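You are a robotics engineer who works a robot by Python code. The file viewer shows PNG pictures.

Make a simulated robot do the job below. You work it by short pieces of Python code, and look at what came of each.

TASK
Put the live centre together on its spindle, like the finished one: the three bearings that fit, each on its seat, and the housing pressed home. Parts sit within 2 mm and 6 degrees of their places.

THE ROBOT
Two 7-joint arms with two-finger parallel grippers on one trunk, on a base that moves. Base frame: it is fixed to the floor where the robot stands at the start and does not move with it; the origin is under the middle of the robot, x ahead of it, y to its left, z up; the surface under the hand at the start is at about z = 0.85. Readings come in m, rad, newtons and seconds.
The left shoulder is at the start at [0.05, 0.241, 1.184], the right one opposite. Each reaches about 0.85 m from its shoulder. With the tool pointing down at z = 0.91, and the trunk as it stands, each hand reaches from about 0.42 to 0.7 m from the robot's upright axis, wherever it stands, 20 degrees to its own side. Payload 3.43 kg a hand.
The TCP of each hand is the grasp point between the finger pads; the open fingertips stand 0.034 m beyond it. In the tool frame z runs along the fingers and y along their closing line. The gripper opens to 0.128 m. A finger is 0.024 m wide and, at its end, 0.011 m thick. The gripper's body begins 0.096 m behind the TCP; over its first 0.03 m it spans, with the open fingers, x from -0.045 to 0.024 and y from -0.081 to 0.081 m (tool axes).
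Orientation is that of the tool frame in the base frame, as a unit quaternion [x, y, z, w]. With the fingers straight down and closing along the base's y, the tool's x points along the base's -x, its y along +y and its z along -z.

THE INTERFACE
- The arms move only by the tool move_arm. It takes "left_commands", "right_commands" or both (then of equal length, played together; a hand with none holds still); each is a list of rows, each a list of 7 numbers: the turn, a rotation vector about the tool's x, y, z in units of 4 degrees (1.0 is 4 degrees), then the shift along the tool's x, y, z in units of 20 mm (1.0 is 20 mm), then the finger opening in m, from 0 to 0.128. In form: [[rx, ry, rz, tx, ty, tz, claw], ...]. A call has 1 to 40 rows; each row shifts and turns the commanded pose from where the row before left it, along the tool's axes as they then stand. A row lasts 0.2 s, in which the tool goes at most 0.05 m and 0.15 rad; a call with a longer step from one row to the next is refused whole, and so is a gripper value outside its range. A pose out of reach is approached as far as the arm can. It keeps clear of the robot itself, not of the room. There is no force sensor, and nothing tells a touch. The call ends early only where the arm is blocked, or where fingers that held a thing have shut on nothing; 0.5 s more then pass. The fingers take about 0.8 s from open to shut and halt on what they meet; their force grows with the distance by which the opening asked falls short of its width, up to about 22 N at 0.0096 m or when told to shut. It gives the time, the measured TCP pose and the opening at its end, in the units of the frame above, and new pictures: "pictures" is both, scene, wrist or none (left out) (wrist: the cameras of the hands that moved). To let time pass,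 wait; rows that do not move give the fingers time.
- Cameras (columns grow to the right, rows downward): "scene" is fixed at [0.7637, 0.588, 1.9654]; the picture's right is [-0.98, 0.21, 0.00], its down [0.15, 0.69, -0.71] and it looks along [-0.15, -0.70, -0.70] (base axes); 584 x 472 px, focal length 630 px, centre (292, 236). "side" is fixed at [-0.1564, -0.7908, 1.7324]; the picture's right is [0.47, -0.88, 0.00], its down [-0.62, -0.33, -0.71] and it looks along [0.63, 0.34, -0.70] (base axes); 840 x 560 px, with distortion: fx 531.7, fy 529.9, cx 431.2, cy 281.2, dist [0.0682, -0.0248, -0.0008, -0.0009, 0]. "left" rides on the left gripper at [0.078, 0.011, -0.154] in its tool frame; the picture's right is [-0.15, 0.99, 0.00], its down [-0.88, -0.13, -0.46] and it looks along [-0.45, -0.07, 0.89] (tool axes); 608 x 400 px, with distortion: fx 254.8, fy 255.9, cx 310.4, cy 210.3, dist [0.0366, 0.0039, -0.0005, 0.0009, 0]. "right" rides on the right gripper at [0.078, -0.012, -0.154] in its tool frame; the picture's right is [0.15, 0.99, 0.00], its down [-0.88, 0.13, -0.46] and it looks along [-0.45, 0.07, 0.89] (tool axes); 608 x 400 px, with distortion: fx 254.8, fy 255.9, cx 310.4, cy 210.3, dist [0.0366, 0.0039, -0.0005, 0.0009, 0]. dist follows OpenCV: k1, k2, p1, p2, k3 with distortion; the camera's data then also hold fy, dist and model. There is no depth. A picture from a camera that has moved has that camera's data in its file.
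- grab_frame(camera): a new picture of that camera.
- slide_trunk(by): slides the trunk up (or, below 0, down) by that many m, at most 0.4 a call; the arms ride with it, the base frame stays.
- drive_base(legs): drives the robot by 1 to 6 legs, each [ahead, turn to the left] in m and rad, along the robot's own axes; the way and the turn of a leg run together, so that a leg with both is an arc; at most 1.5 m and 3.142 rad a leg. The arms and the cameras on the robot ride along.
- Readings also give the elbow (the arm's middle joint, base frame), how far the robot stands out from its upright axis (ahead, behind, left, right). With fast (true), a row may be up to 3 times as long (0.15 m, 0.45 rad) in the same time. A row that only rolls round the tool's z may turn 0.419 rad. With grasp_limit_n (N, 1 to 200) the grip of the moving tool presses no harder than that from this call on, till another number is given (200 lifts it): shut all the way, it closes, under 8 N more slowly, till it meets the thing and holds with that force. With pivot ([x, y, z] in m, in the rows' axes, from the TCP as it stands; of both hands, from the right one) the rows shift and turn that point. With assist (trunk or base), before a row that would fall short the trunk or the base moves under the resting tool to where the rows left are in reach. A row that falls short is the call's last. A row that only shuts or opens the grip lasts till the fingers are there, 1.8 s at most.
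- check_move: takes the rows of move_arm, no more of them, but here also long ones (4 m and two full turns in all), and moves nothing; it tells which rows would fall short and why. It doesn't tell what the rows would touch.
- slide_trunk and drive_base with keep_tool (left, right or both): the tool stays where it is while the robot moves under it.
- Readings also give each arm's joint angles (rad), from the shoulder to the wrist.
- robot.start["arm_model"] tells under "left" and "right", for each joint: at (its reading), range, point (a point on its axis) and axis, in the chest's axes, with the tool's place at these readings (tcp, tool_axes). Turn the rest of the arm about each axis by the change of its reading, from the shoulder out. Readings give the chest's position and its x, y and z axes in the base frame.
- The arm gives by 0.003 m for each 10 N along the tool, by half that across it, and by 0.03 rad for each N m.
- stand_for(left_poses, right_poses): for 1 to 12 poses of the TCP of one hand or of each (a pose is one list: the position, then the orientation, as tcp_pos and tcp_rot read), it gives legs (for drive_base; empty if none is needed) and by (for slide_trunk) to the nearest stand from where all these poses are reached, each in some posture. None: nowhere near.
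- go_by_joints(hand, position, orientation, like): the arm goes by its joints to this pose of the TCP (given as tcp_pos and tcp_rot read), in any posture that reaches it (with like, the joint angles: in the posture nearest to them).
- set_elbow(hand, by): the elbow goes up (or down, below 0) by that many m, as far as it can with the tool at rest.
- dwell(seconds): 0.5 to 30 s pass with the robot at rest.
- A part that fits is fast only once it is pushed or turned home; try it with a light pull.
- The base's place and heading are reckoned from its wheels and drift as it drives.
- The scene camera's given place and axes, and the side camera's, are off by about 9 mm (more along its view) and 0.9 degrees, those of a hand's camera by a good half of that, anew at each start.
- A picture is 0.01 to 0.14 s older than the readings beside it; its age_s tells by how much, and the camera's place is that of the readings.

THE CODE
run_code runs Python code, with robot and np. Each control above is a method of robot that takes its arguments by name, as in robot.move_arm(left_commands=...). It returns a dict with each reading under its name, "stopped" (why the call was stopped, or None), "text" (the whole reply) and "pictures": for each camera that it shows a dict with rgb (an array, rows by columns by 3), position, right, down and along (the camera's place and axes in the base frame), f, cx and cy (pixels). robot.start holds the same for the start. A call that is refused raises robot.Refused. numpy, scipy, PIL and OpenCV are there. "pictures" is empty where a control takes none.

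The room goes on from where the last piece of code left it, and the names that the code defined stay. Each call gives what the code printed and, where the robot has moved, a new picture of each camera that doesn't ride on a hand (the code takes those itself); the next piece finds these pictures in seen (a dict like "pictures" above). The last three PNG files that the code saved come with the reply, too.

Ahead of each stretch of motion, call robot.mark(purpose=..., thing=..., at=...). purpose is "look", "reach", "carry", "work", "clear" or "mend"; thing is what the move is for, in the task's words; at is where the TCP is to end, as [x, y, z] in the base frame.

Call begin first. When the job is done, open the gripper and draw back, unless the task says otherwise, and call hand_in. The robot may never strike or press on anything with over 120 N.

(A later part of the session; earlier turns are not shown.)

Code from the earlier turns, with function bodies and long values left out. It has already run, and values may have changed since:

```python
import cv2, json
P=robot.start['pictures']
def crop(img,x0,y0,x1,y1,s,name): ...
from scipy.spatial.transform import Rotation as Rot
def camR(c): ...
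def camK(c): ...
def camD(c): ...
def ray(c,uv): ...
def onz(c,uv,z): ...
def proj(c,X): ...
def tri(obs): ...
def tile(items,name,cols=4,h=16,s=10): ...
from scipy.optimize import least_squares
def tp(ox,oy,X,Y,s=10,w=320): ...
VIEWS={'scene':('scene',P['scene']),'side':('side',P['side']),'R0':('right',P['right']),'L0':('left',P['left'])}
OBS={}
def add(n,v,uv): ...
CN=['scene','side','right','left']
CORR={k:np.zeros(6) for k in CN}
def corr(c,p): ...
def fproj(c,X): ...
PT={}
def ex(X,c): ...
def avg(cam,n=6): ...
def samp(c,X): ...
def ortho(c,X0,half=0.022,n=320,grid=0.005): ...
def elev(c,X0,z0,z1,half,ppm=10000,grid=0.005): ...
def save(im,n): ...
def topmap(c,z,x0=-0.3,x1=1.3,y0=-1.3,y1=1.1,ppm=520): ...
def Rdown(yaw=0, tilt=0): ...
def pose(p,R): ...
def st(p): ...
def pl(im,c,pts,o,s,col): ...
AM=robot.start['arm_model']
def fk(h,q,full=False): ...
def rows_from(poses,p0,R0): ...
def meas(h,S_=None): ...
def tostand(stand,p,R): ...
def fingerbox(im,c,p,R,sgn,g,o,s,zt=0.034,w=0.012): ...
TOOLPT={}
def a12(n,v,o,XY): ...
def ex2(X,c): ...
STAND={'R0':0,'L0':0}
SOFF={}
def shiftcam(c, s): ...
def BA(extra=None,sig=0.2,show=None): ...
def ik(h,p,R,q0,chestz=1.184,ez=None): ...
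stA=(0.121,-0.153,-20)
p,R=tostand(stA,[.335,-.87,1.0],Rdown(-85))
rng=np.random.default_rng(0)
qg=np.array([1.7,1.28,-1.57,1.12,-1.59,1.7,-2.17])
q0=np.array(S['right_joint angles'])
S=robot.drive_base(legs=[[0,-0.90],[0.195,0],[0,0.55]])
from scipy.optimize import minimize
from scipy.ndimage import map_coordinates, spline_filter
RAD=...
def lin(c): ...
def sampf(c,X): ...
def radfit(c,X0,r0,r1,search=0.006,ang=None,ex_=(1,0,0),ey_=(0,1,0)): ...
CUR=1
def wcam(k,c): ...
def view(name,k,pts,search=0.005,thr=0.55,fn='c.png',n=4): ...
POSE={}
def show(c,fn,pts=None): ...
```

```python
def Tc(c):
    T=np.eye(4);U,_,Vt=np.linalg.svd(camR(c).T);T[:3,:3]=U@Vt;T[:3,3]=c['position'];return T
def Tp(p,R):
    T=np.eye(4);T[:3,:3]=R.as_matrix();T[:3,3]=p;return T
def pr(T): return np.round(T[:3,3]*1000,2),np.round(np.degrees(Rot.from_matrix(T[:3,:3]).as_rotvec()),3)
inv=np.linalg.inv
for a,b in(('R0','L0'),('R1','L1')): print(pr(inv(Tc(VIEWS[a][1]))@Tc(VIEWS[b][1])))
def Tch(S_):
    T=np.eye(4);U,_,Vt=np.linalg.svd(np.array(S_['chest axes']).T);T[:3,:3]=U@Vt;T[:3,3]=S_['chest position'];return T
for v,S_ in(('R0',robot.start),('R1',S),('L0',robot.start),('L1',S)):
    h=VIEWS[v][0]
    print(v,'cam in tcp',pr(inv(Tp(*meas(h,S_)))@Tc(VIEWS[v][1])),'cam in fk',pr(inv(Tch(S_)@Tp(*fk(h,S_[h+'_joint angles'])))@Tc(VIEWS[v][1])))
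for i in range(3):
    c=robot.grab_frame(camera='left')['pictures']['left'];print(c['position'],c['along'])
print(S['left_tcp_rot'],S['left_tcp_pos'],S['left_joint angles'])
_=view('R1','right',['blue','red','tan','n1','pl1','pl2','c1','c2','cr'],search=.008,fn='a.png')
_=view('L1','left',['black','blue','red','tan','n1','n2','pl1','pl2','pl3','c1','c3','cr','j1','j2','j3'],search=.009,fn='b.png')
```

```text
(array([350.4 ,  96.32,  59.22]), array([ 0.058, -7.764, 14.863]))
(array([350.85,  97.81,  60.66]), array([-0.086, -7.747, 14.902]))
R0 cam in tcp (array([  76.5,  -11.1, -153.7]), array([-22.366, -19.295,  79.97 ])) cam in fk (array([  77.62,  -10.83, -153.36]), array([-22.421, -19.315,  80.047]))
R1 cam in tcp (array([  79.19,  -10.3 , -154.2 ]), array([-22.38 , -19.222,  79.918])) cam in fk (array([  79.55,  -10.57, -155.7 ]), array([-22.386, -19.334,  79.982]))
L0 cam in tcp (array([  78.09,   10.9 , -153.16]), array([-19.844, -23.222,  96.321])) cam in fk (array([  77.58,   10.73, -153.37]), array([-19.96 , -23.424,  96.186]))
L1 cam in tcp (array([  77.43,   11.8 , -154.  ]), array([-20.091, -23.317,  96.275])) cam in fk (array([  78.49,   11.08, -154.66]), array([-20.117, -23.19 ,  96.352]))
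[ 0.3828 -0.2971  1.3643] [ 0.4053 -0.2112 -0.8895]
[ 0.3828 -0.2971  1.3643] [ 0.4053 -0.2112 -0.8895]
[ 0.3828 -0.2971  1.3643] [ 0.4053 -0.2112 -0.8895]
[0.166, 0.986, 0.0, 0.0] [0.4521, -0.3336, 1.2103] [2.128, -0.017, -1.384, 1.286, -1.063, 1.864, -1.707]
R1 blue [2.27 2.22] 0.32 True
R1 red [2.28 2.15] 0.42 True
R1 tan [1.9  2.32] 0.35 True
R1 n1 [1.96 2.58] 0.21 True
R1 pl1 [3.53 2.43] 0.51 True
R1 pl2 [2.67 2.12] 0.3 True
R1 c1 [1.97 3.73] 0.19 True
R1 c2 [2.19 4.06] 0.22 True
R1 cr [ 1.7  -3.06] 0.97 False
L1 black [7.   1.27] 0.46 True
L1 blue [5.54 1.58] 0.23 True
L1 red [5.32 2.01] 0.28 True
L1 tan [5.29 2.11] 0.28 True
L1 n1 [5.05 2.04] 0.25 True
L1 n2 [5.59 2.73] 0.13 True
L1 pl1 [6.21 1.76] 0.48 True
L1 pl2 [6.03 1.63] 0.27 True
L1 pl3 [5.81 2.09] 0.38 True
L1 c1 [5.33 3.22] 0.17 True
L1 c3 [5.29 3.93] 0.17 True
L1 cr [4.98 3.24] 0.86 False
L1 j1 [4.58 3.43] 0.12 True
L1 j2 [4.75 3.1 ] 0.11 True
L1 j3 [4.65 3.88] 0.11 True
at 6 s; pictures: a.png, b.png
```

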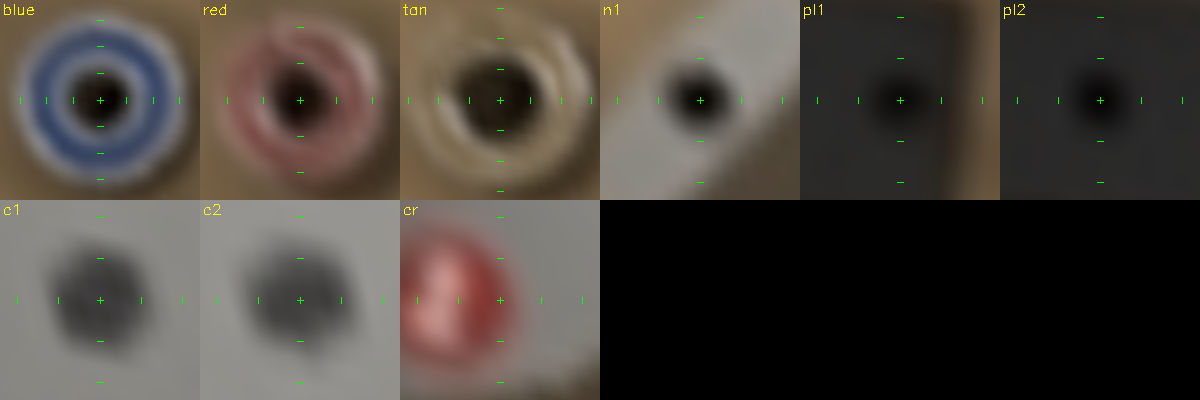

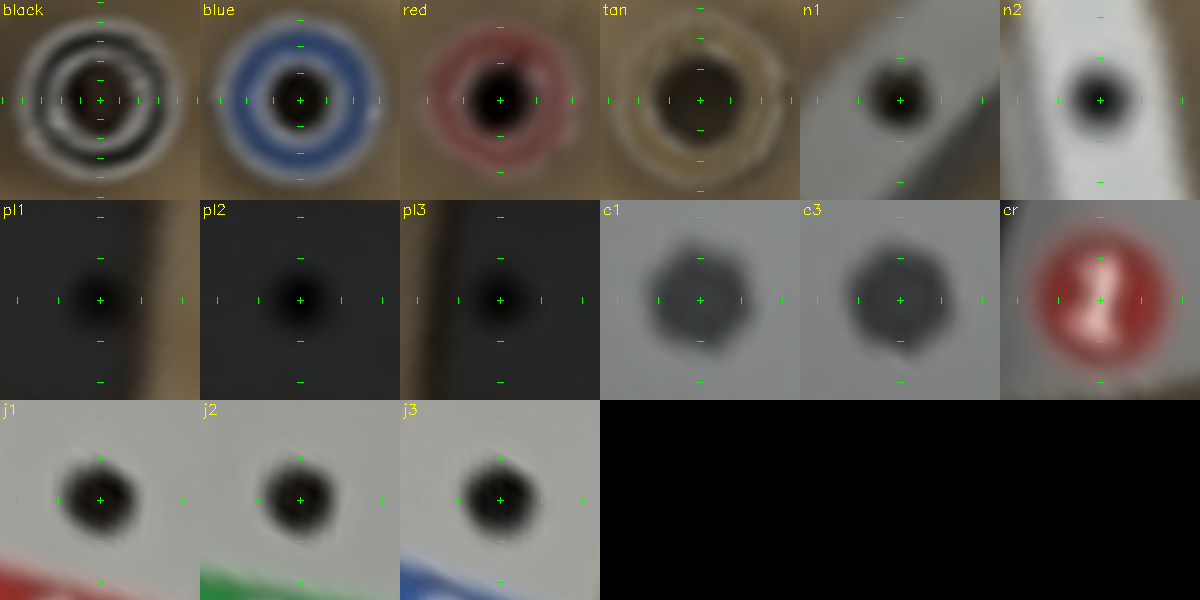

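```python
def nomX(h):
    s=1 if h=='right' else -1
    return Tc(dict(position=[.078,-s*.0115,-.154],right=[s*.146,.9893,0],down=[-.8804,s*.1299,-.456],along=[-.4511,s*.0666,.89]))
NOM={h:nomX(h) for h in('left','right')}
def dT(p):
    T=np.eye(4);T[:3,:3]=cv2.Rodrigues(np.array(p[:3],float))[0];T[:3,3]=p[3:6];return T
def Tst(s):
    T=dT([0,0,s[3],0,0,0]);o=np.array([.548,-.4315,0]);T[:3,3]=o-T[:3,:3]@o+s[:3];return T
def lg(T): return np.r_[Rot.from_matrix(T[:3,:3]).as_rotvec(),T[:3,3]]
def withT(c,T):
    d=dict(c);d['position']=T[:3,3].copy();d['right'],d['down'],d['along']=T[:3,:3].T;return d
POSE['R0']=(*meas('right',robot.start),.128);POSE['L0']=(*meas('left',robot.start),.128)
def Tread(v):
    h,c=VIEWS[v];A=Tp(*POSE[v][:2]);B=Tc(c)@inv(NOM[h]);return A@dT(lg(inv(A)@B)/2)
PAR={'scene':np.zeros(6),'side':np.zeros(6),'right':np.zeros(6),'left':np.zeros(6),'fing':np.array([.0112,.0011,.0305])}
FOBS=[]  # (view, tool view, sg, sx, opening, uv)
for n,(p,R,sg,sx,g) in TOOLPT.items():
    for v,uv in OBS.pop(n).items(): FOBS.append((v,'R0' if n[1]=='r' else 'L0',sg,sx,g,uv))
    PT.pop(n)
OBS.pop('cr');RAD.pop('cr')
SIG={}
def BA(extra=None,sig=0.15,show=None):
    names=[n for n in OBS if len(OBS[n])>=2]
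    hv=[v for v in VIEWS if VIEWS[v][0] in('left','right')]
    TR={v:Tread(v) for v in hv}
    for v in hv:
        PAR.setdefault('T'+v,np.zeros(6))
        if STAND[v]: PAR.setdefault('s%d'%STAND[v],PAR.get('s%d'%(STAND[v]-1),np.zeros(4)).copy())
    keys=list(PAR);sl={};o=0
    for k in keys: sl[k]=slice(o,o+len(PAR[k]));o+=len(PAR[k])
    x0=np.concatenate([PAR[k] for k in keys]+[PT[n] for n in names])
    byv={v:[i for i,n in enumerate(names) if v in OBS[n]] for v in VIEWS}
    UV={v:np.array([OBS[names[i]][v] for i in ii]) for v,ii in byv.items()}
    SG={v:np.array([SIG.get((names[i],v),sig) for i in ii])[:,None] for v,ii in byv.items()}
    T0={v:Tc(VIEWS[v][1]) for v in VIEWS if v not in hv}
    def cams(x):
        C={};TT={};XH={h:NOM[h]@dT(x[sl[h]]) for h in NOM}
        for v,(k,c) in VIEWS.items():
            if v in TR:
                T=TR[v]@dT(x[sl['T'+v]])
                if STAND[v]: T=Tst(x[sl['s%d'%STAND[v]]])@T
                TT[v]=T;C[v]=withT(c,T@XH[k])
            else: C[v]=withT(c,T0[v]@dT(x[sl[k]]))
        return C,TT
    def f(x):
        r=[];X=x[o:].reshape(-1,3);C,TT=cams(x)
        for v,ii in byv.items():
            if ii: r.append(((fproj(C[v],X[ii])-UV[v])/SG[v]).ravel())
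        w,dy,zt=x[sl['fing']]
        for v,tv,sg,sx,g,uv in FOBS: r.append((fproj(C[v],(TT[tv]@[sx*w,sg*(g/2+dy),zt,1])[:3])[0]-uv)/.35)
        r.append((x[sl['fing']]-[.012,0,.034])/[.001,.001,.004])
        for i,k in enumerate(CN): r.append(x[sl[k]]/((1 if i<2 else .55)*np.array([.009,.009,.009,.005,.005,.008])))
        for v in hv: r.append(x[sl['T'+v]]/np.array([.0013,.0013,.0013,.00055,.00055,.00055]))
        for k in keys:
            if k[0]=='s' and k[1].isdigit(): r.append(x[sl[k]]/np.array([.01,.01,.0003,.02]))
        if extra: r.append(np.array(extra(dict(zip(names,X)),TT)))
        return np.concatenate(r)
    s=least_squares(f,x0,x_scale=0.001,loss='soft_l1',f_scale=2,max_nfev=20,ftol=1e-5)
    sd_=np.sqrt(np.diag(np.linalg.inv(s.jac.T@s.jac)))
    for k in keys:
        PAR[k]=s.x[sl[k]]
        if k[0]!='T' or k[1:] in hv[-2:]: print(k,np.round(PAR[k]*1000,1),'+-',np.round(sd_[sl[k]]*1000,1))
    C,TT=cams(s.x)
    for i,n in enumerate(names):
        PT[n]=s.x[o+3*i:o+3*i+3]
        e={v:round(float(np.linalg.norm(fproj(C[v],PT[n])[0]-uv)),2) for v,uv in OBS[n].items()}
        if show is None or n in show or max(e.values())>0.5: print(n,np.round(PT[n],4),np.round(sd_[o+3*i:o+3*i+3]*1000,1),e)
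    return C,TT
C,TT=BA(ex)
def XH(h): return NOM[h]@dT(PAR[h])
def W(): return Tst(PAR.get('s%d'%CUR,PAR.get('s%d'%(CUR-1))))
def view(name,k,pts,search=0.004,thr=0.55,fn='c.png',n=4):
    if name not in VIEWS: VIEWS[name]=(k,avg(k,n));STAND[name]=CUR;POSE[name]=(*meas(k),S[k+'_opening'])
    if name not in C: TT[name]=W()@Tread(name);C[name]=withT(VIEWS[name][1],TT[name]@XH(k))
    c=C[name];ims=[]
    for nm in pts:
        X,e=radfit(c,PT[nm],*RAD[nm],search=search)
        ok=e<thr;print(name,nm,np.round((X-PT[nm])[:2]*1000,2),round(e,2),ok)
        if ok: add(nm,name,fproj(c,X)[0])
        im=ortho(c,X,half=max(.012,RAD[nm][1]*1.25),n=200);cv2.putText(im,nm,(2,14),0,.5,(255,255,0),1);ims.append(im)
    if ims:
        while len(ims)%6: ims.append(ims[0]*0)
        save(np.vstack([np.hstack(ims[i:i+6]) for i in range(0,len(ims),6)]),fn)
    return c
def fixed(k,n=3): 
    return withT(avg(k,n),Tc(C[k]))
def torep(p,R):
    T=inv(W())@Tp(p,R);return T[:3,3],Rot.from_matrix(T[:3,:3])
p,R=torep([.337,-.872,1.0],Rdown(-85))
T=inv(Tch(S))@Tp(p,R)
qg,e,el=ik('right',T[:3,3],Rot.from_matrix(T[:3,:3]),qg,chestz=0,ez=0.01);print(qg,e,el)
assert e<1e-3
robot.mark(purpose='reach',thing='large black bearing',at=[.342,-.895,.888])
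S=robot.go_by_joints(hand='right',position=list(map(float,p)),orientation=list(map(float,R.as_quat())),like=list(map(float,qg)));print(S['text'],p,R.as_quat())
CMD={'right':(p,R),'left':meas('left')}
show(view('R2','right',['black']),'a.png')
```

```text
scene [ 0.2 -6.8  2.7 -7.  -5.   8.8] +- [1.5 1.7 1.6 2.2 2.5 3.3]
side [-2.3  1.2 -3.5  0.2  0.9 -4.2] +- [1.7 2.  1.4 2.  2.2 2.5]
right [-3.2  5.2  1.  -0.3 -0.4  0.3] +- [2.  1.7 1.4 0.4 1.  2. ]
left [ 1.2 -2.6 -6.4  1.9 -0.8  0.1] +- [2.  1.8 1.4 0.4 1.  2. ]
fing [11.3  1.4 29.3] +- [0.1 0.3 2.2]
TR1 [-1.1 -0.1  0.6  0.2 -0.4 -0.3] +- [1.3 1.2 1.2 0.5 0.6 0.5]
s1 [-3.4 -1.1 -0.  -1.1] +- [0.8 0.8 0.3 1.6]
TL1 [2.4 0.1 0.2 0.1 0.3 0.5] +- [1.3 1.2 1.2 0.5 0.5 0.4]
black [ 0.3418 -0.8954  0.8648] [1.2 1.5 2.6] {'scene': 0.26, 'side': 0.06, 'R0': 0.2, 'L1': 0.03}
blue [ 0.3773 -0.3695  0.8623] [0.8 0.7 2.4] {'scene': 0.09, 'side': 0.13, 'R0': 0.15, 'L0': 0.02, 'R1': 0.07, 'L1': 0.12}
red [ 0.3984 -0.3226  0.8646] [0.8 0.8 2.4] {'scene': 0.13, 'side': 0.25, 'R0': 0.11, 'L0': 0.18, 'R1': 0.09, 'L1': 0.06}
tan [ 0.4354 -0.2204  0.8614] [0.8 0.8 2.4] {'scene': 0.08, 'side': 0.09, 'R0': 0.1, 'L0': 0.16, 'R1': 0.03, 'L1': 0.12}
tip [ 0.5477 -0.4317  0.9415] [0.9 0.8 2.4] {'scene': 0.22, 'side': 0.19, 'R0': 0.04, 'L0': 0.18}
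flange [ 0.5475 -0.4316  0.9067] [0.9 0.8 2.4] {'scene': 0.03, 'side': 0.09, 'R0': 0.09}
stop [ 0.5221 -0.5123  1.0329] [0.8 0.8 2.3] {'L0': 0.08, 'scene': 0.1, 'side': 0.21, 'R0': 0.14}
htop [ 0.96   -0.0555  0.9813] [1.7 1.4 2.6] {'scene': 0.05, 'side': 0.06}
pl2 [ 0.4423 -0.5158  0.8609] [0.9 0.8 2.5] {'scene': 0.13, 'side': 0.07, 'R0': 0.04, 'L0': 0.2, 'R1': 0.07, 'L1': 0.07}
pl1 [ 0.4396 -0.5419  0.861 ] [0.9 0.9 2.5] {'scene': 0.19, 'side': 0.08, 'R0': 0.29, 'L0': 0.17, 'R1': 0.2, 'L1': 0.04}
pl3 [ 0.4451 -0.4896  0.8609] [0.9 0.8 2.5] {'scene': 0.3, 'side': 0.14, 'R0': 0.12, 'L0': 0.11, 'L1': 0.08}
n1 [ 0.4506 -0.2824  0.8785] [0.8 0.8 2.4] {'scene': 0.1, 'side': 0.13, 'R0': 0.07, 'L0': 0.08, 'R1': 0.04, 'L1': 0.14}
n2 [ 0.647  -0.3219  0.8784] [1.1 0.9 2.4] {'scene': 0.14, 'side': 0.09, 'R0': 0.11, 'L0': 0.08, 'L1': 0.11}
j2 [ 0.4713 -0.0887  0.8826] [0.8 1.  2.4] {'scene': 0.03, 'L0': 0.1, 'L1': 0.08}
j1 [ 0.494  -0.0166  0.8826] [0.9 1.1 2.4] {'scene': 0.01, 'L0': 0.07, 'R0': 0.04, 'L1': 0.03}
j3 [0.5167 0.0554 0.8825] [0.9 1.3 2.5] {'scene': 0.02, 'side': 0.08, 'L0': 0.08, 'R0': 0.05, 'L1': 0.08}
br [ 0.5737 -0.3     0.9135] [0.9 0.9 2.4] {'scene': 0.06, 'R0': 0.06}
c1 [ 0.5849 -0.1793  0.9097] [0.9 0.9 2.4] {'scene': 0.12, 'side': 0.13, 'R0': 0.09, 'L0': 0.14, 'R1': 0.08, 'L1': 0.05}
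c2 [ 0.6869 -0.1567  0.9096] [1.1 1.  2.5] {'scene': 0.07, 'side': 0.18, 'R0': 0.1, 'L0': 0.1, 'R1': 0.14}
c3 [ 0.6164 -0.0796  0.9097] [1.  1.1 2.4] {'scene': 0.02, 'L0': 0.12, 'L1': 0.07}
af [ 0.4272 -0.6956  0.9966] [1.  1.  2.4] {'scene': 0.16, 'side': 0.12, 'R0': 0.12}
[ 1.65985206  1.31083683 -1.50238404  1.13396564 -1.61613038  1.7203308
 -2.17230824] 1.993548553344514e-08 [ 0.14847832 -0.53554109  0.01021075]
t: 9.2
left_tcp_pos: [0.4525, -0.3333, 1.2105]
left_tcp_rot: [0.165, 0.986, 0.0, 0.0]
left_opening: 0.1279
left_joint angles: [2.14, -0.016, -1.4, 1.286, -1.049, 1.855, -1.712]
left_elbow: [0.4916, -0.0492, 1.3527]
right_tcp_pos: [0.341, -0.8704, 0.9995]
right_tcp_rot: [0.674, 0.739, 0.001, -0.001]
right_opening: 0.128
right_joint angles: [1.602, 1.307, -1.426, 1.129, -1.635, 1.73, -2.18]
right_elbow: [0.0925, -0.7075, 1.1895]
trunk travel left (down, up): [-0.355, 0.046]
robot x, y, heading: [0.1286, -0.1503, -0.331]
stands out: [0.517, 0.28, 0.292, 0.658]
chest position: [0.1275, -0.1533, 1.1819]
chest axes: [[0.945, -0.327, 0.0], [0.327, 0.945, 0.0001], [-0.0001, -0.0001, 1.0]] [ 0.34091043 -0.87115111  1.00002696] [ 6.75175433e-01  7.37657193e-01 -4.13425717e-17  4.51684760e-17]
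R2 black [1.66 2.47] 0.21 True
at 9 s; pictures: scene, side, c.png, a.png
```

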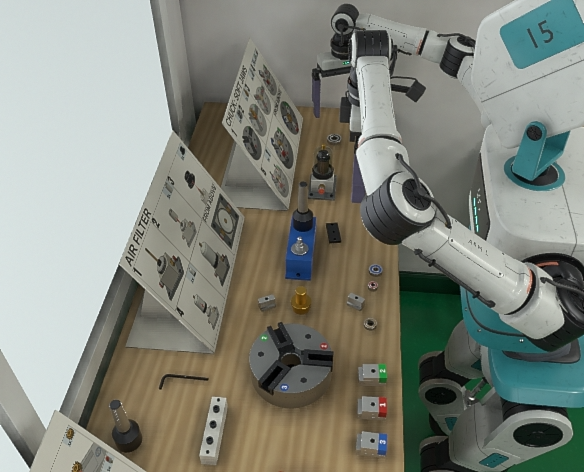

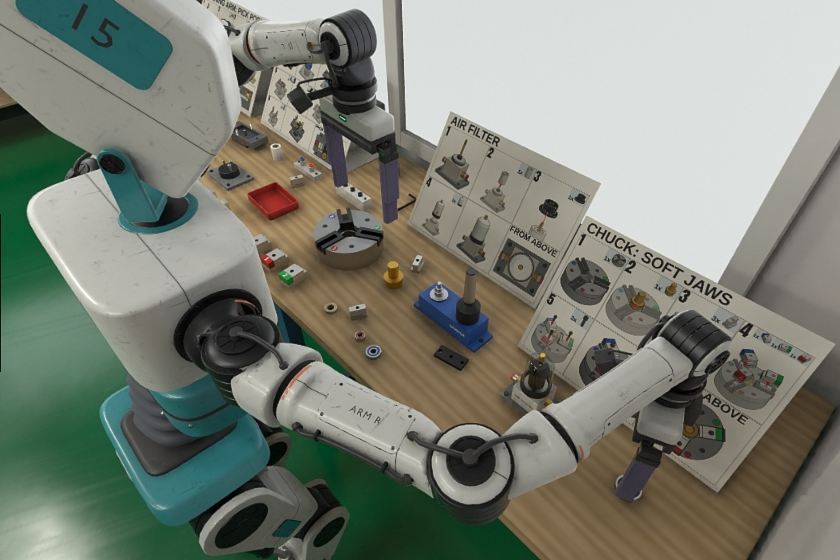

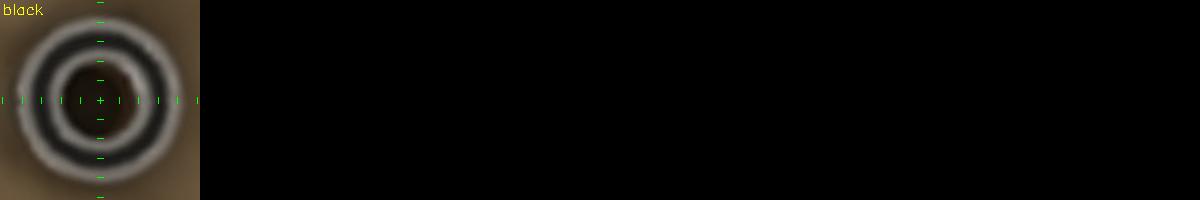

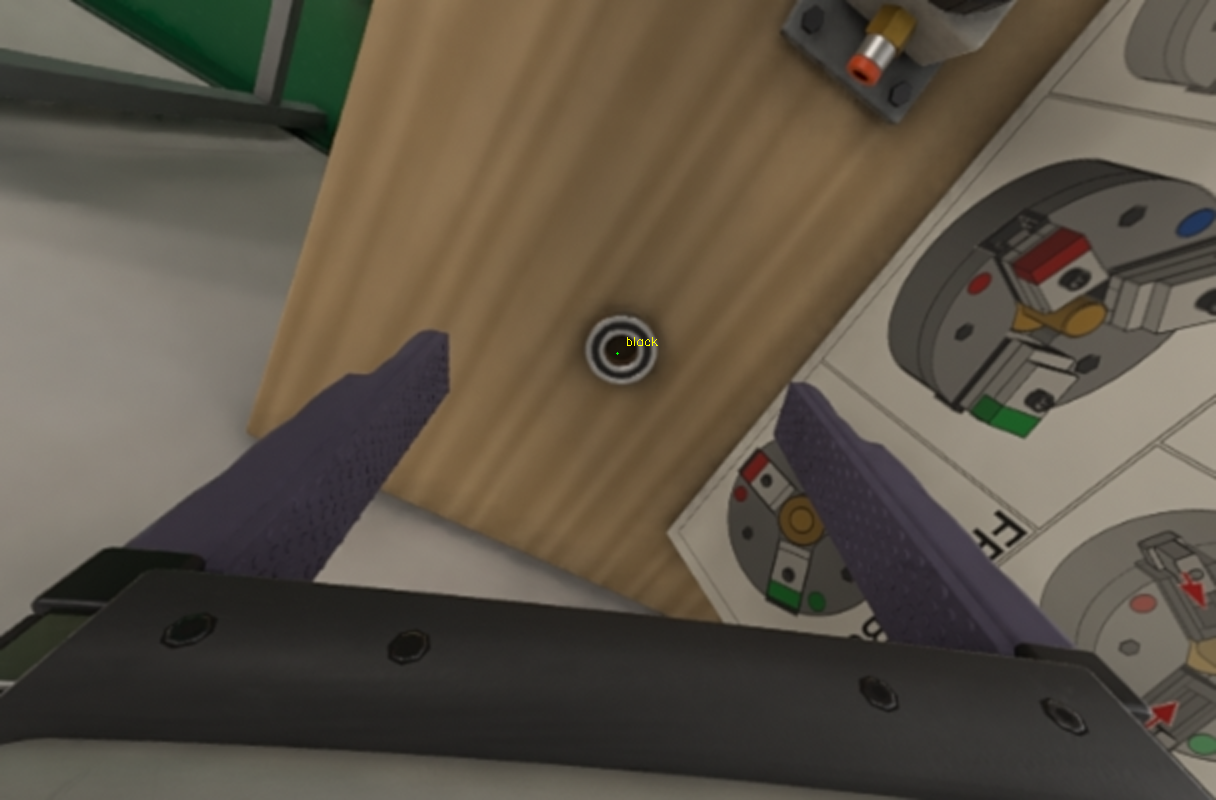

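```python
from scipy.spatial.transform import Slerp
def ex(X,c): return [(X['c1'][2]-X['c2'][2])/.0002,(X['c1'][2]-X['c3'][2])/.0002,(X['n1'][2]-X['n2'][2])/.0002,(X['j1'][2]-X['j2'][2])/.0002,(X['j3'][2]-X['j2'][2])/.0002,(X['pl1'][2]-X['pl3'][2])/.0002,(X['black'][2]-X['blue'][2]-.002)/.0008]
C,TT=BA(ex,show=['black','blue','tip'])
def chaikin(pts,n=4):
    pts=np.array(pts,float)
    for _ in range(n):
        if len(pts)<3: break
        new=[pts[0]]
        for i in range(len(pts)-1):
            if i>0: new.append(.75*pts[i]+.25*pts[i+1])
            if i<len(pts)-2: new.append(.25*pts[i]+.75*pts[i+1])
        pts=np.array(new+[pts[-1]])
    return pts
GR={'left':.128,'right':.128}
def prof(n):
    t=(np.arange(n)+.5)/n;v=np.minimum(1,np.minimum(t,1-t)/.3)**.8;return np.cumsum(v)/v.sum()
def nrows(h,way,R1,v=.18):
    p0,R0=CMD[h];L=np.linalg.norm(np.diff(chaikin([p0]+list(way)),axis=0),axis=1).sum();A=(R0.inv()*R1).magnitude();n=1
    while True:
        m=np.diff(np.r_[0,prof(n)]).max()
        if m*L<=min(v*.2,.048) and m*A<=.14: return n
        n+=1
def path(h,way,R1=None,g=None,v=.18,n=None):
    p0,R0=CMD[h];R1=R0 if R1 is None else R1;g=GR[h] if g is None else g
    n=n or nrows(h,way,R1,v)
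    pts=chaikin([p0]+list(way));s=np.r_[0,np.cumsum(np.linalg.norm(np.diff(pts,axis=0),axis=1)+1e-12)];s/=s[-1]
    sl=Slerp([0,1],Rot.concatenate([R0,R1]))
    return [(np.array([np.interp(u,s,pts[:,k]) for k in range(3)]),sl(min(u,1)),g) for u in prof(n)]
def run(check=False,**kw):
    global S
    args={k:v for k,v in kw.items() if k not in('left','right')};hs=[h for h in('left','right') if h in kw]
    n=max(len(kw[h]) for h in hs)
    for h in hs: args[h+'_commands']=rows_from(kw[h]+[kw[h][-1]]*(n-len(kw[h])),*CMD[h])
    if check: print(n,robot.check_move(**args)['text']);return
    S=robot.move_arm(**args)
    print('rows',n,'stopped',S['stopped'],'t',S['t'],'chest',S['chest position'])
    for h in hs:
        CMD[h]=kw[h][-1][:2];GR[h]=kw[h][-1][2];p,R=meas(h)
        print(h,np.round(p,4),'err mm',np.round((p-CMD[h][0])*1000,1),'mrad',np.round((R*CMD[h][1].inv()).as_rotvec()*1000,1),'open',S[h+'_opening'],S[h+'_joint angles'],'elbow',S[h+'_elbow'])
    if S['stopped']: print(S['text'])
def rp(p): return (inv(W())@np.r_[p,1])[:3]
def Z(p,z): return np.array([p[0],p[1],z])
b=rp(PT['black']);sp=rp(PT['tip']);tn=rp(PT['tan']);rd=rp(PT['red'])
for y in(-85,-100):
    seq=[(Z(b,.91),-85),(Z(b,.885),-85),(Z(b,1.0),-85),([.36,-.6,1.08],y),(Z(sp,1.02),y),(Z(sp,.94),y),(Z(sp,1.0),y),(Z(tn,.98),y),(Z(tn,.884),y),(Z(tn,1.),y),(Z(sp,1.0),y),(Z(rd,.98),y),(Z(rd,.884),y)]
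    run(check=True,right=[(np.array(p),Rdown(a),.05) for p,a in seq])
pR=path('right',[Z(b,.96),Z(b,.91)],g=.056,v=.1)
pL=path('left',[[.52,-.08,1.2],[.63,.11,1.06]],Rdown(40),g=.05,v=.24)
run(check=True,right=pR,left=pL)
```

```text
scene [-1.4 -8.4  2.4 -4.4 -7.8 15.6] +- [1.2 1.5 1.5 1.9 2.2 2.6]
side [-1.8  3.3 -5.3 -2.7  0.4 -0.7] +- [1.6 1.8 1.2 1.9 2.2 2.1]
right [-6.8  8.1 -0.3 -0.8 -1.3  1.8] +- [1.7 1.4 1.2 0.3 1.1 2. ]
left [ 1.2 -2.5 -9.6  1.9 -0.9  1.8] +- [1.8 1.4 1.2 0.3 1.1 2. ]
fing [11.2  1.  29.5] +- [0.1 0.2 2.2]
s1 [-3.1 -1.1 -0.  -2.7] +- [0.8 0.8 0.3 1.3]
TL1 [ 0.6  0.1  0.1  0.2 -0.1  0.2] +- [1.  1.2 1.1 0.5 0.5 0.4]
TR2 [-0.1 -0.2 -0.  -0.3  0.2 -0.1] +- [1.3 1.3 1.3 0.5 0.5 0.5]
black [ 0.3436 -0.8932  0.8652] [1.  1.1 2.5] {'scene': 0.12, 'side': 0.07, 'R0': 0.12, 'L1': 0.03, 'R2': 0.03}
blue [ 0.3781 -0.3696  0.8636] [0.7 0.6 2.4] {'scene': 0.01, 'side': 0.04, 'R0': 0.13, 'L0': 0.06, 'R1': 0.07, 'L1': 0.13}
tip [ 0.5474 -0.4311  0.9429] [0.7 0.6 2.3] {'scene': 0.21, 'side': 0.17, 'R0': 0.03, 'L0': 0.16}
13 right hand would fall short: row 8, 9, 10, 11, 12, 13 (row 8: the arm would meet the other arm; short by 0.167 m and 0.0 rad; another posture of the arm reaches the last pose; with assist the robot looks for a place from which the rows are in reach)
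13 right hand would fall short: row 8, 9, 10, 11, 12, 13 (row 8: the arm would meet the other arm; short by 0.167 m and 0.0 rad; another posture of the arm reaches the last pose; with assist the robot looks for a place from which the rows are in reach)
15 every row is in reach
at 9 s; pictures: scene, side
```

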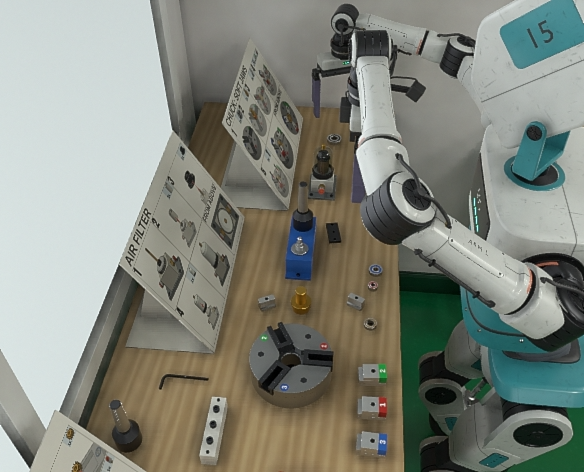

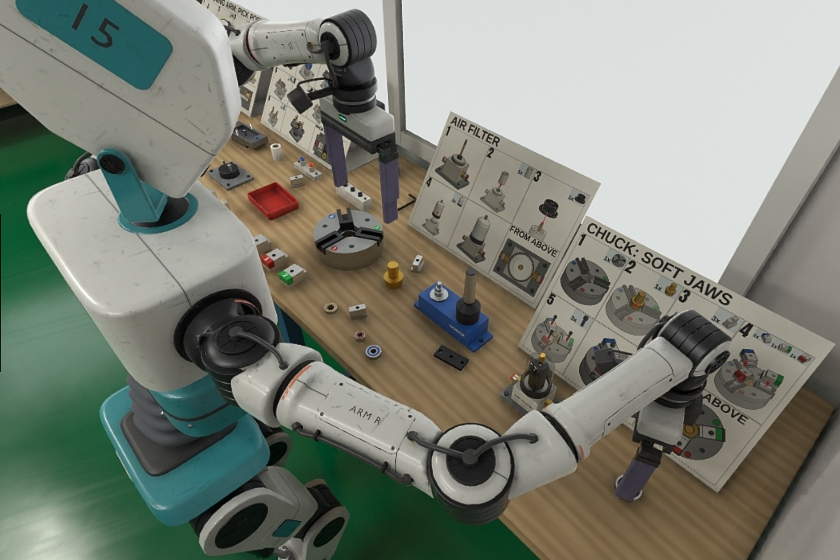

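```python
robot.mark(purpose='reach',thing='large black bearing',at=list(map(float,Z(b,.886))))
pR=path('right',[Z(b,.96),Z(b,.91)],g=.056,n=len(pL))
run(right=pR,left=pL)
c=view('R3','right',['black']);show(c,'a.png')
show(view('L2','left',[]),'b.png')
def fingers(v,fn,half=55,s=10):
    c=C[v];T=TT[v];g=POSE[v][2];w,dy,zt=PAR['fing']
    o=np.round(fproj(c,(T@[0,0,zt,1])[:3])[0]-[half,half*.7]).astype(int)
    im=cv2.resize(c['rgb'][o[1]:o[1]+int(1.4*half),o[0]:o[0]+2*half],None,fx=s,fy=s,interpolation=cv2.INTER_CUBIC)
    for sg in(-1,1):
        for sx in(-1,1):
            u=(fproj(c,(T@[sx*w,sg*(g/2+dy),zt,1])[:3])[0]-o+.5)*s-.5;cv2.circle(im,(int(round(u[0])),int(round(u[1]))),2,(0,255,0),-1)
    cv2.putText(im,f"{o} x{s}",(2,14),0,.5,(255,255,0),1);save(im,fn);return o
fingers('R3','c.png')
```

```text
rows 15 stopped None t 12.6 chest [0.1276, -0.1532, 1.1824]
left [0.6301 0.1081 1.0597] err mm [ 0.1 -1.9 -0.3] mrad [-2.6  1.2 -2.1] open 0.0504 [2.04, 1.354, -1.744, 1.857, -1.388, 1.813, -1.593] elbow [0.4261, 0.3144, 1.2214]
right [ 0.3492 -0.8926  0.9102] err mm [1.2 0.  0.2] mrad [5.7 0.2 3.5] open 0.0557 [1.414, 1.241, -1.471, 0.972, -1.581, 1.501, -2.267] elbow [0.1113, -0.7064, 1.1668]
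R3 black [ 3.15 -1.24] 1.39 False
at 13 s; pictures: scene, side, a.png, b.png, c.png
```

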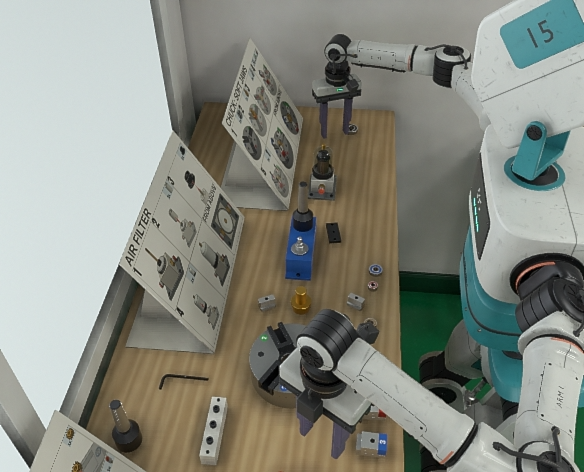

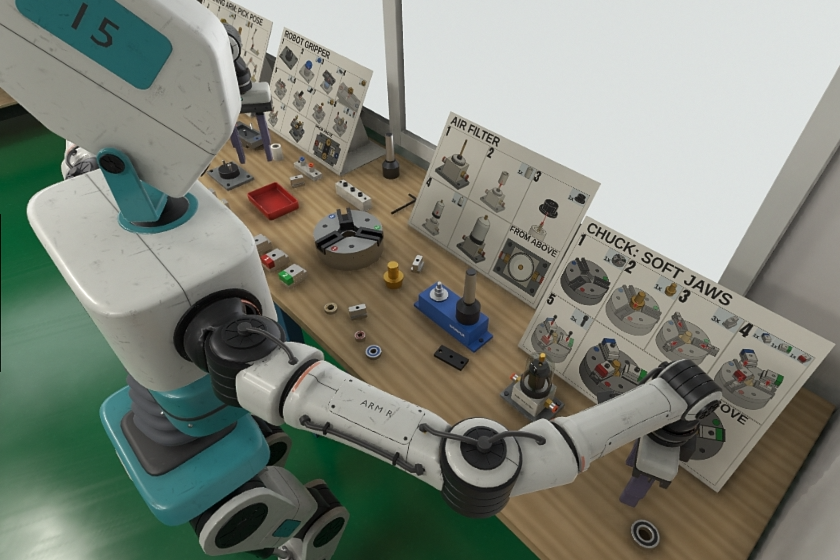

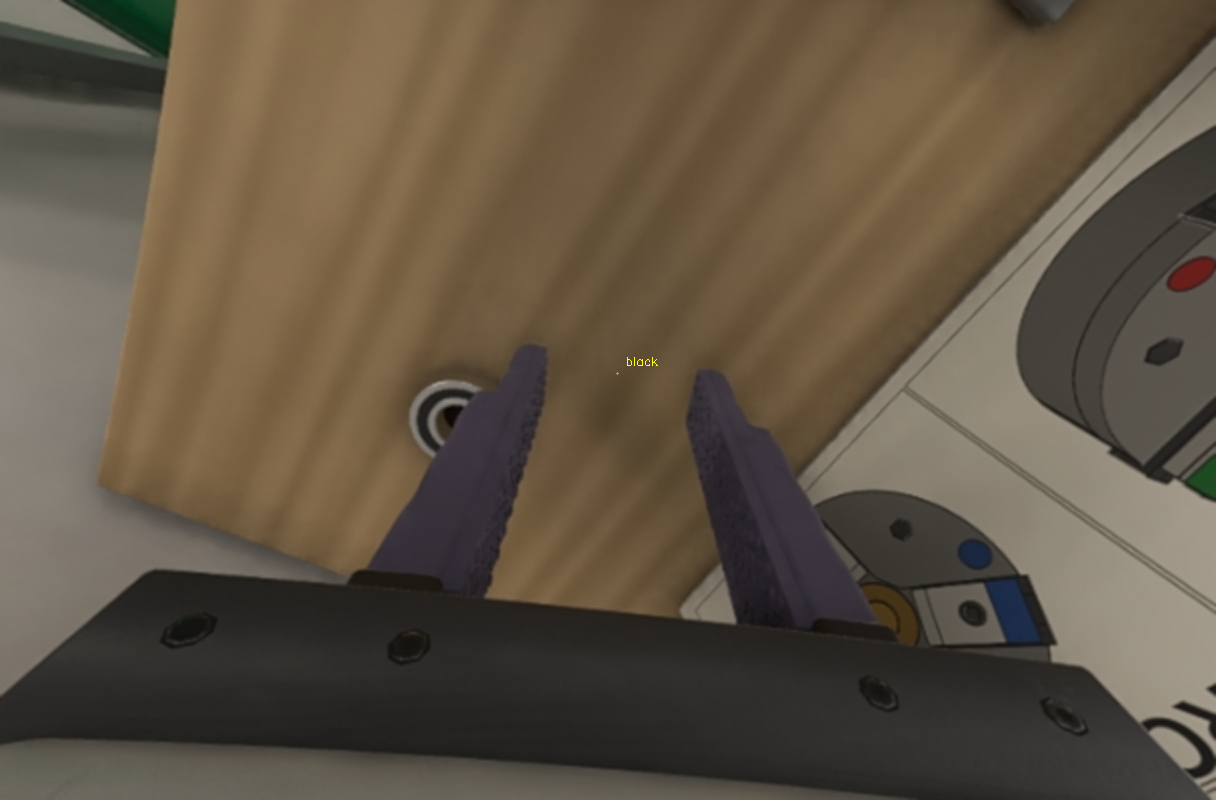

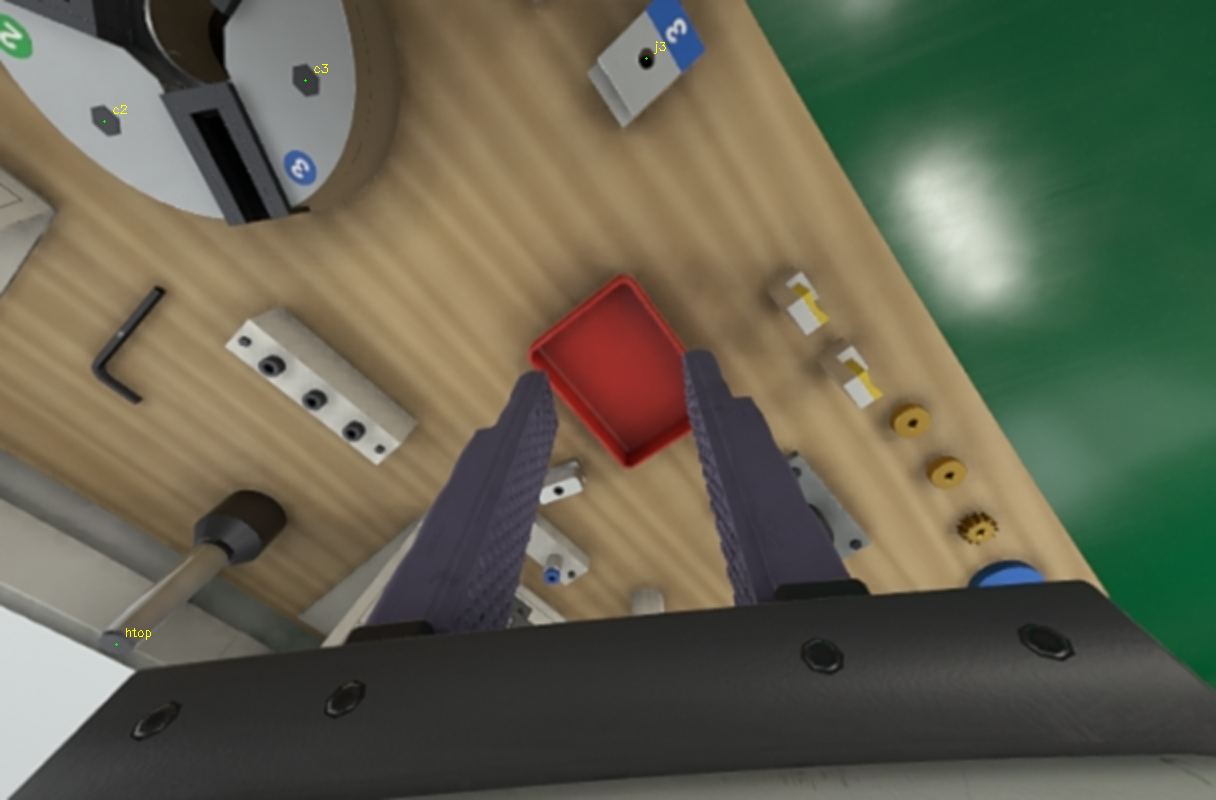

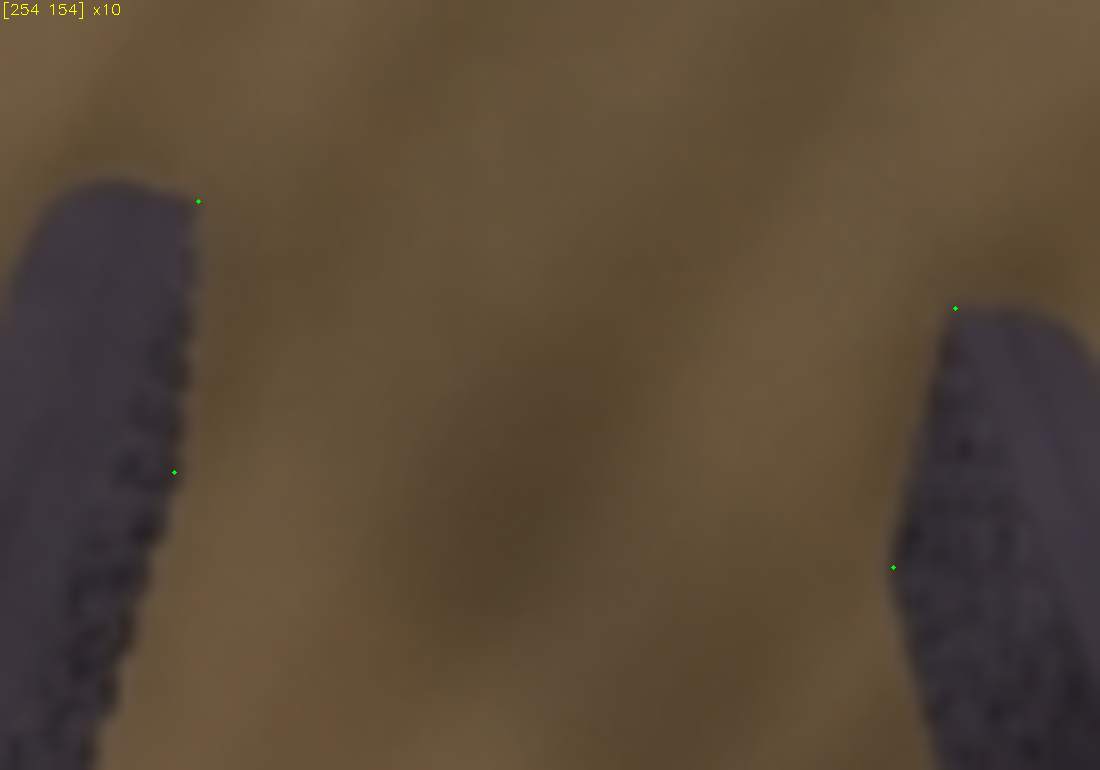

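```python
cs=fixed('side');cc=fixed('scene')
zb=PT['black'][2]
X,e=radfit(cs,onz(cs,(645,534),zb),*RAD['black']);print(X,e,st(X),X-PT['black'])
print(onz(C['R3'],(226,209),zb),onz(cc,(351,128),zb))
PT['black2']=X;RAD['black2']=RAD['black'];add('black2','side',fproj(cs,X)[0])
for n in('blue','red','tan','n1','pl2'):
    Y,e=radfit(cs,PT[n],*RAD[n],search=.003);print(n,np.round((Y-PT[n])*1000,1),round(e,2))
d=np.abs(cs['rgb'].astype(int)-P['side']['rgb']).max(2);save(np.clip(d*4,0,255).astype(np.uint8),'a.png')
_=view('L2','left',['c2','c3','j3'],fn='c.png')
tile([(C['L2']['rgb'],(58,322)),(cs['rgb'],(645,534))],'b.png',cols=2,h=20,s=12)
```

```text
[ 0.28256139 -0.93247099  0.86522985] 0.2445024237707389 [ 0.544 -0.808] [-0.0610372  -0.03925493  0.        ]
[ 0.27972923 -0.929909    0.86522985] [ 0.2813231  -0.93002801  0.86522985]
blue [0.1 0.2 0. ] 0.24
red [0.6 0.2 0. ] 0.44
tan [0.1 0.4 0. ] 0.29
n1 [ 0.1 -0.1  0. ] 0.19
pl2 [0.1 0.1 0. ] 0.25
L2 c2 [-0.6   0.37] 0.15 True
L2 c3 [-0.17  0.08] 0.18 True
L2 j3 [ 0.26 -0.15] 0.18 True
at 13 s; pictures: a.png, c.png, b.png
```

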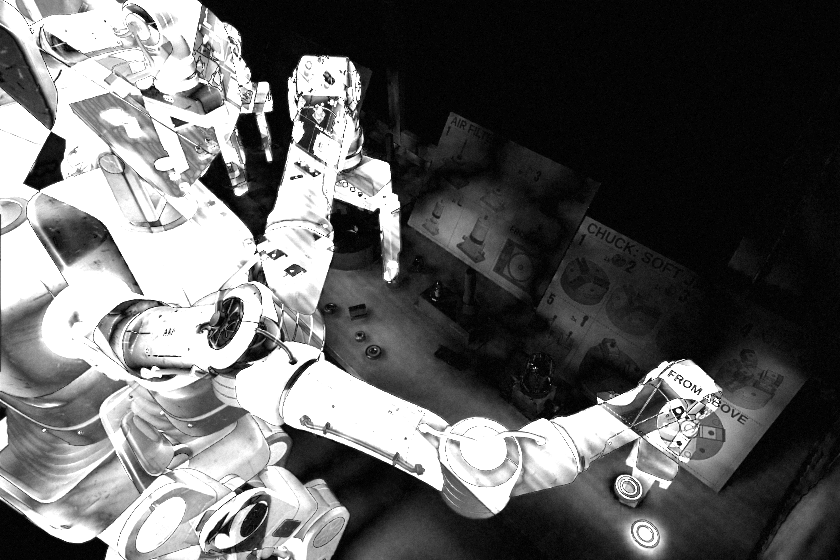

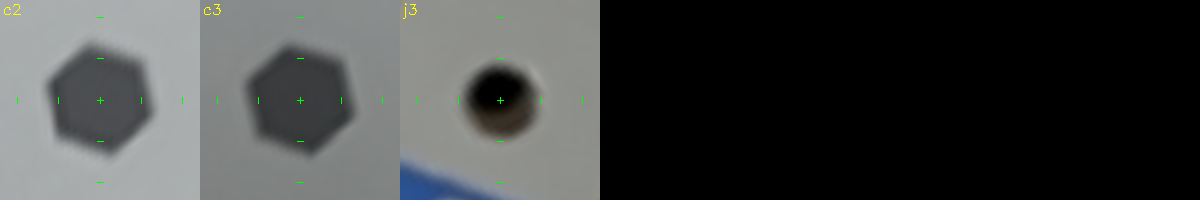

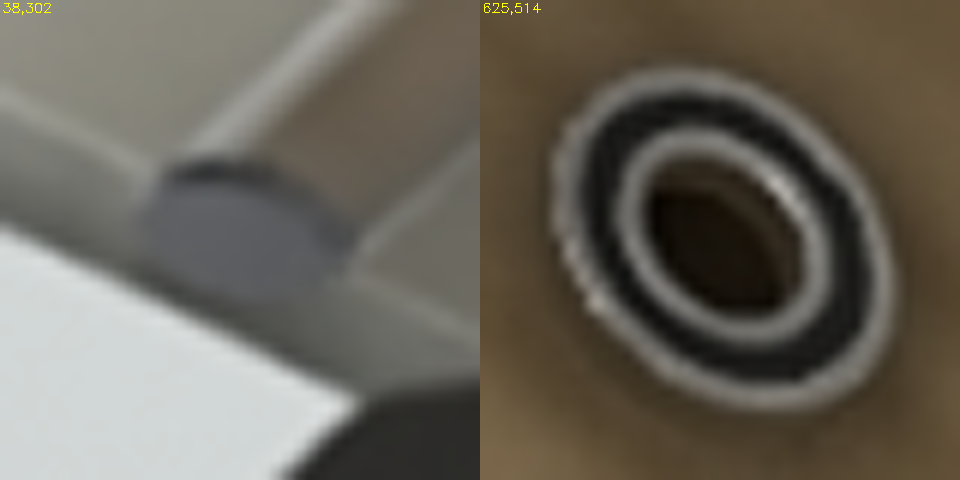

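```python
add('htop','L2',np.array([38,302])+(np.array([243,240])+.5)/12-.5);SIG[('htop','L2')]=.4
OBS['j3'].pop('L2')
PT['black2']=np.array([.281,-.931,zb]);b=rp(PT['black2'])
robot.mark(purpose='reach',thing='large black bearing',at=list(map(float,Z(b,.886))))
pR=path('right',[Z((b+CMD['right'][0])/2,.93),Z(b,.91)],Rdown(-90),v=.12)
run(right=pR)
c=view('R4','right',['black2']);show(c,'a.png')
C,TT=BA(ex,show=['black','black2','blue','tip','htop'])
fingers('R4','b.png')
print((inv(TT['R4'])@np.r_[PT['black2'],1])*1000)
save(ortho(C['R4'],PT['black2'],half=.025,n=700),'c.png')
```

```text
rows 5 stopped None t 14.0 chest [0.1276, -0.1532, 1.1824]
right [ 0.2857 -0.9278  0.9076] err mm [ 0.2  2.8 -2.4] mrad [ 0.  -2.8 -2.8] open 0.0557 [1.382, 1.332, -1.461, 0.906, -1.559, 1.484, -2.332] elbow [0.0829, -0.7094, 1.1674]
R4 black2 [ 0.43 -1.98] 0.21 True
scene [-1.2 -8.3  2.2 -4.5 -7.5 16. ] +- [1.1 1.4 1.3 1.8 2.1 2.1]
side [-2.2  3.2 -5.3 -2.6  0.1 -0.5] +- [1.3 1.7 1.1 1.8 2.  1.8]
right [-6.4  8.  -0.4 -0.8 -1.2  1.9] +- [1.6 1.3 1.1 0.3 1.  2. ]
left [  1.8  -2.8 -10.    1.9  -0.8   1.9] +- [1.5 1.2 0.9 0.3 1.  2. ]
fing [11.2  1.  29.5] +- [0.1 0.2 2.2]
s1 [-3.2 -1.  -0.  -2.4] +- [0.6 0.6 0.3 1.2]
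TL2 [ 0.3  0.4 -0.4 -0.   0.1 -0.2] +- [1.2 1.2 1.1 0.5 0.5 0.5]
TR4 [-0. -0. -0. -0.  0. -0.] +- [1.3 1.3 1.3 0.5 0.5 0.5]
black [ 0.3435 -0.8931  0.8653] [1.  0.8 2.4] {'scene': 0.11, 'side': 0.06, 'R0': 0.12, 'L1': 0.03, 'R2': 0.03}
blue [ 0.378  -0.3696  0.8636] [0.6 0.5 2.3] {'scene': 0.01, 'side': 0.04, 'R0': 0.14, 'L0': 0.06, 'R1': 0.06, 'L1': 0.13}
tip [ 0.5473 -0.4311  0.9428] [0.7 0.6 2.3] {'scene': 0.2, 'side': 0.17, 'R0': 0.03, 'L0': 0.15}
htop [ 0.9568 -0.0569  0.983 ] [1.  0.9 2.4] {'scene': 0.09, 'side': 0.1, 'L2': 0.11}
black2 [ 0.2814 -0.932   0.8675] [1.1 1.  2.9] {'side': 0.0, 'R4': 0.0}
[-3.54149712e+00 -6.19196021e-01  3.94686718e+01  1.00000000e+03]
at 14 s; pictures: scene, side, a.png, b.png, c.png
```

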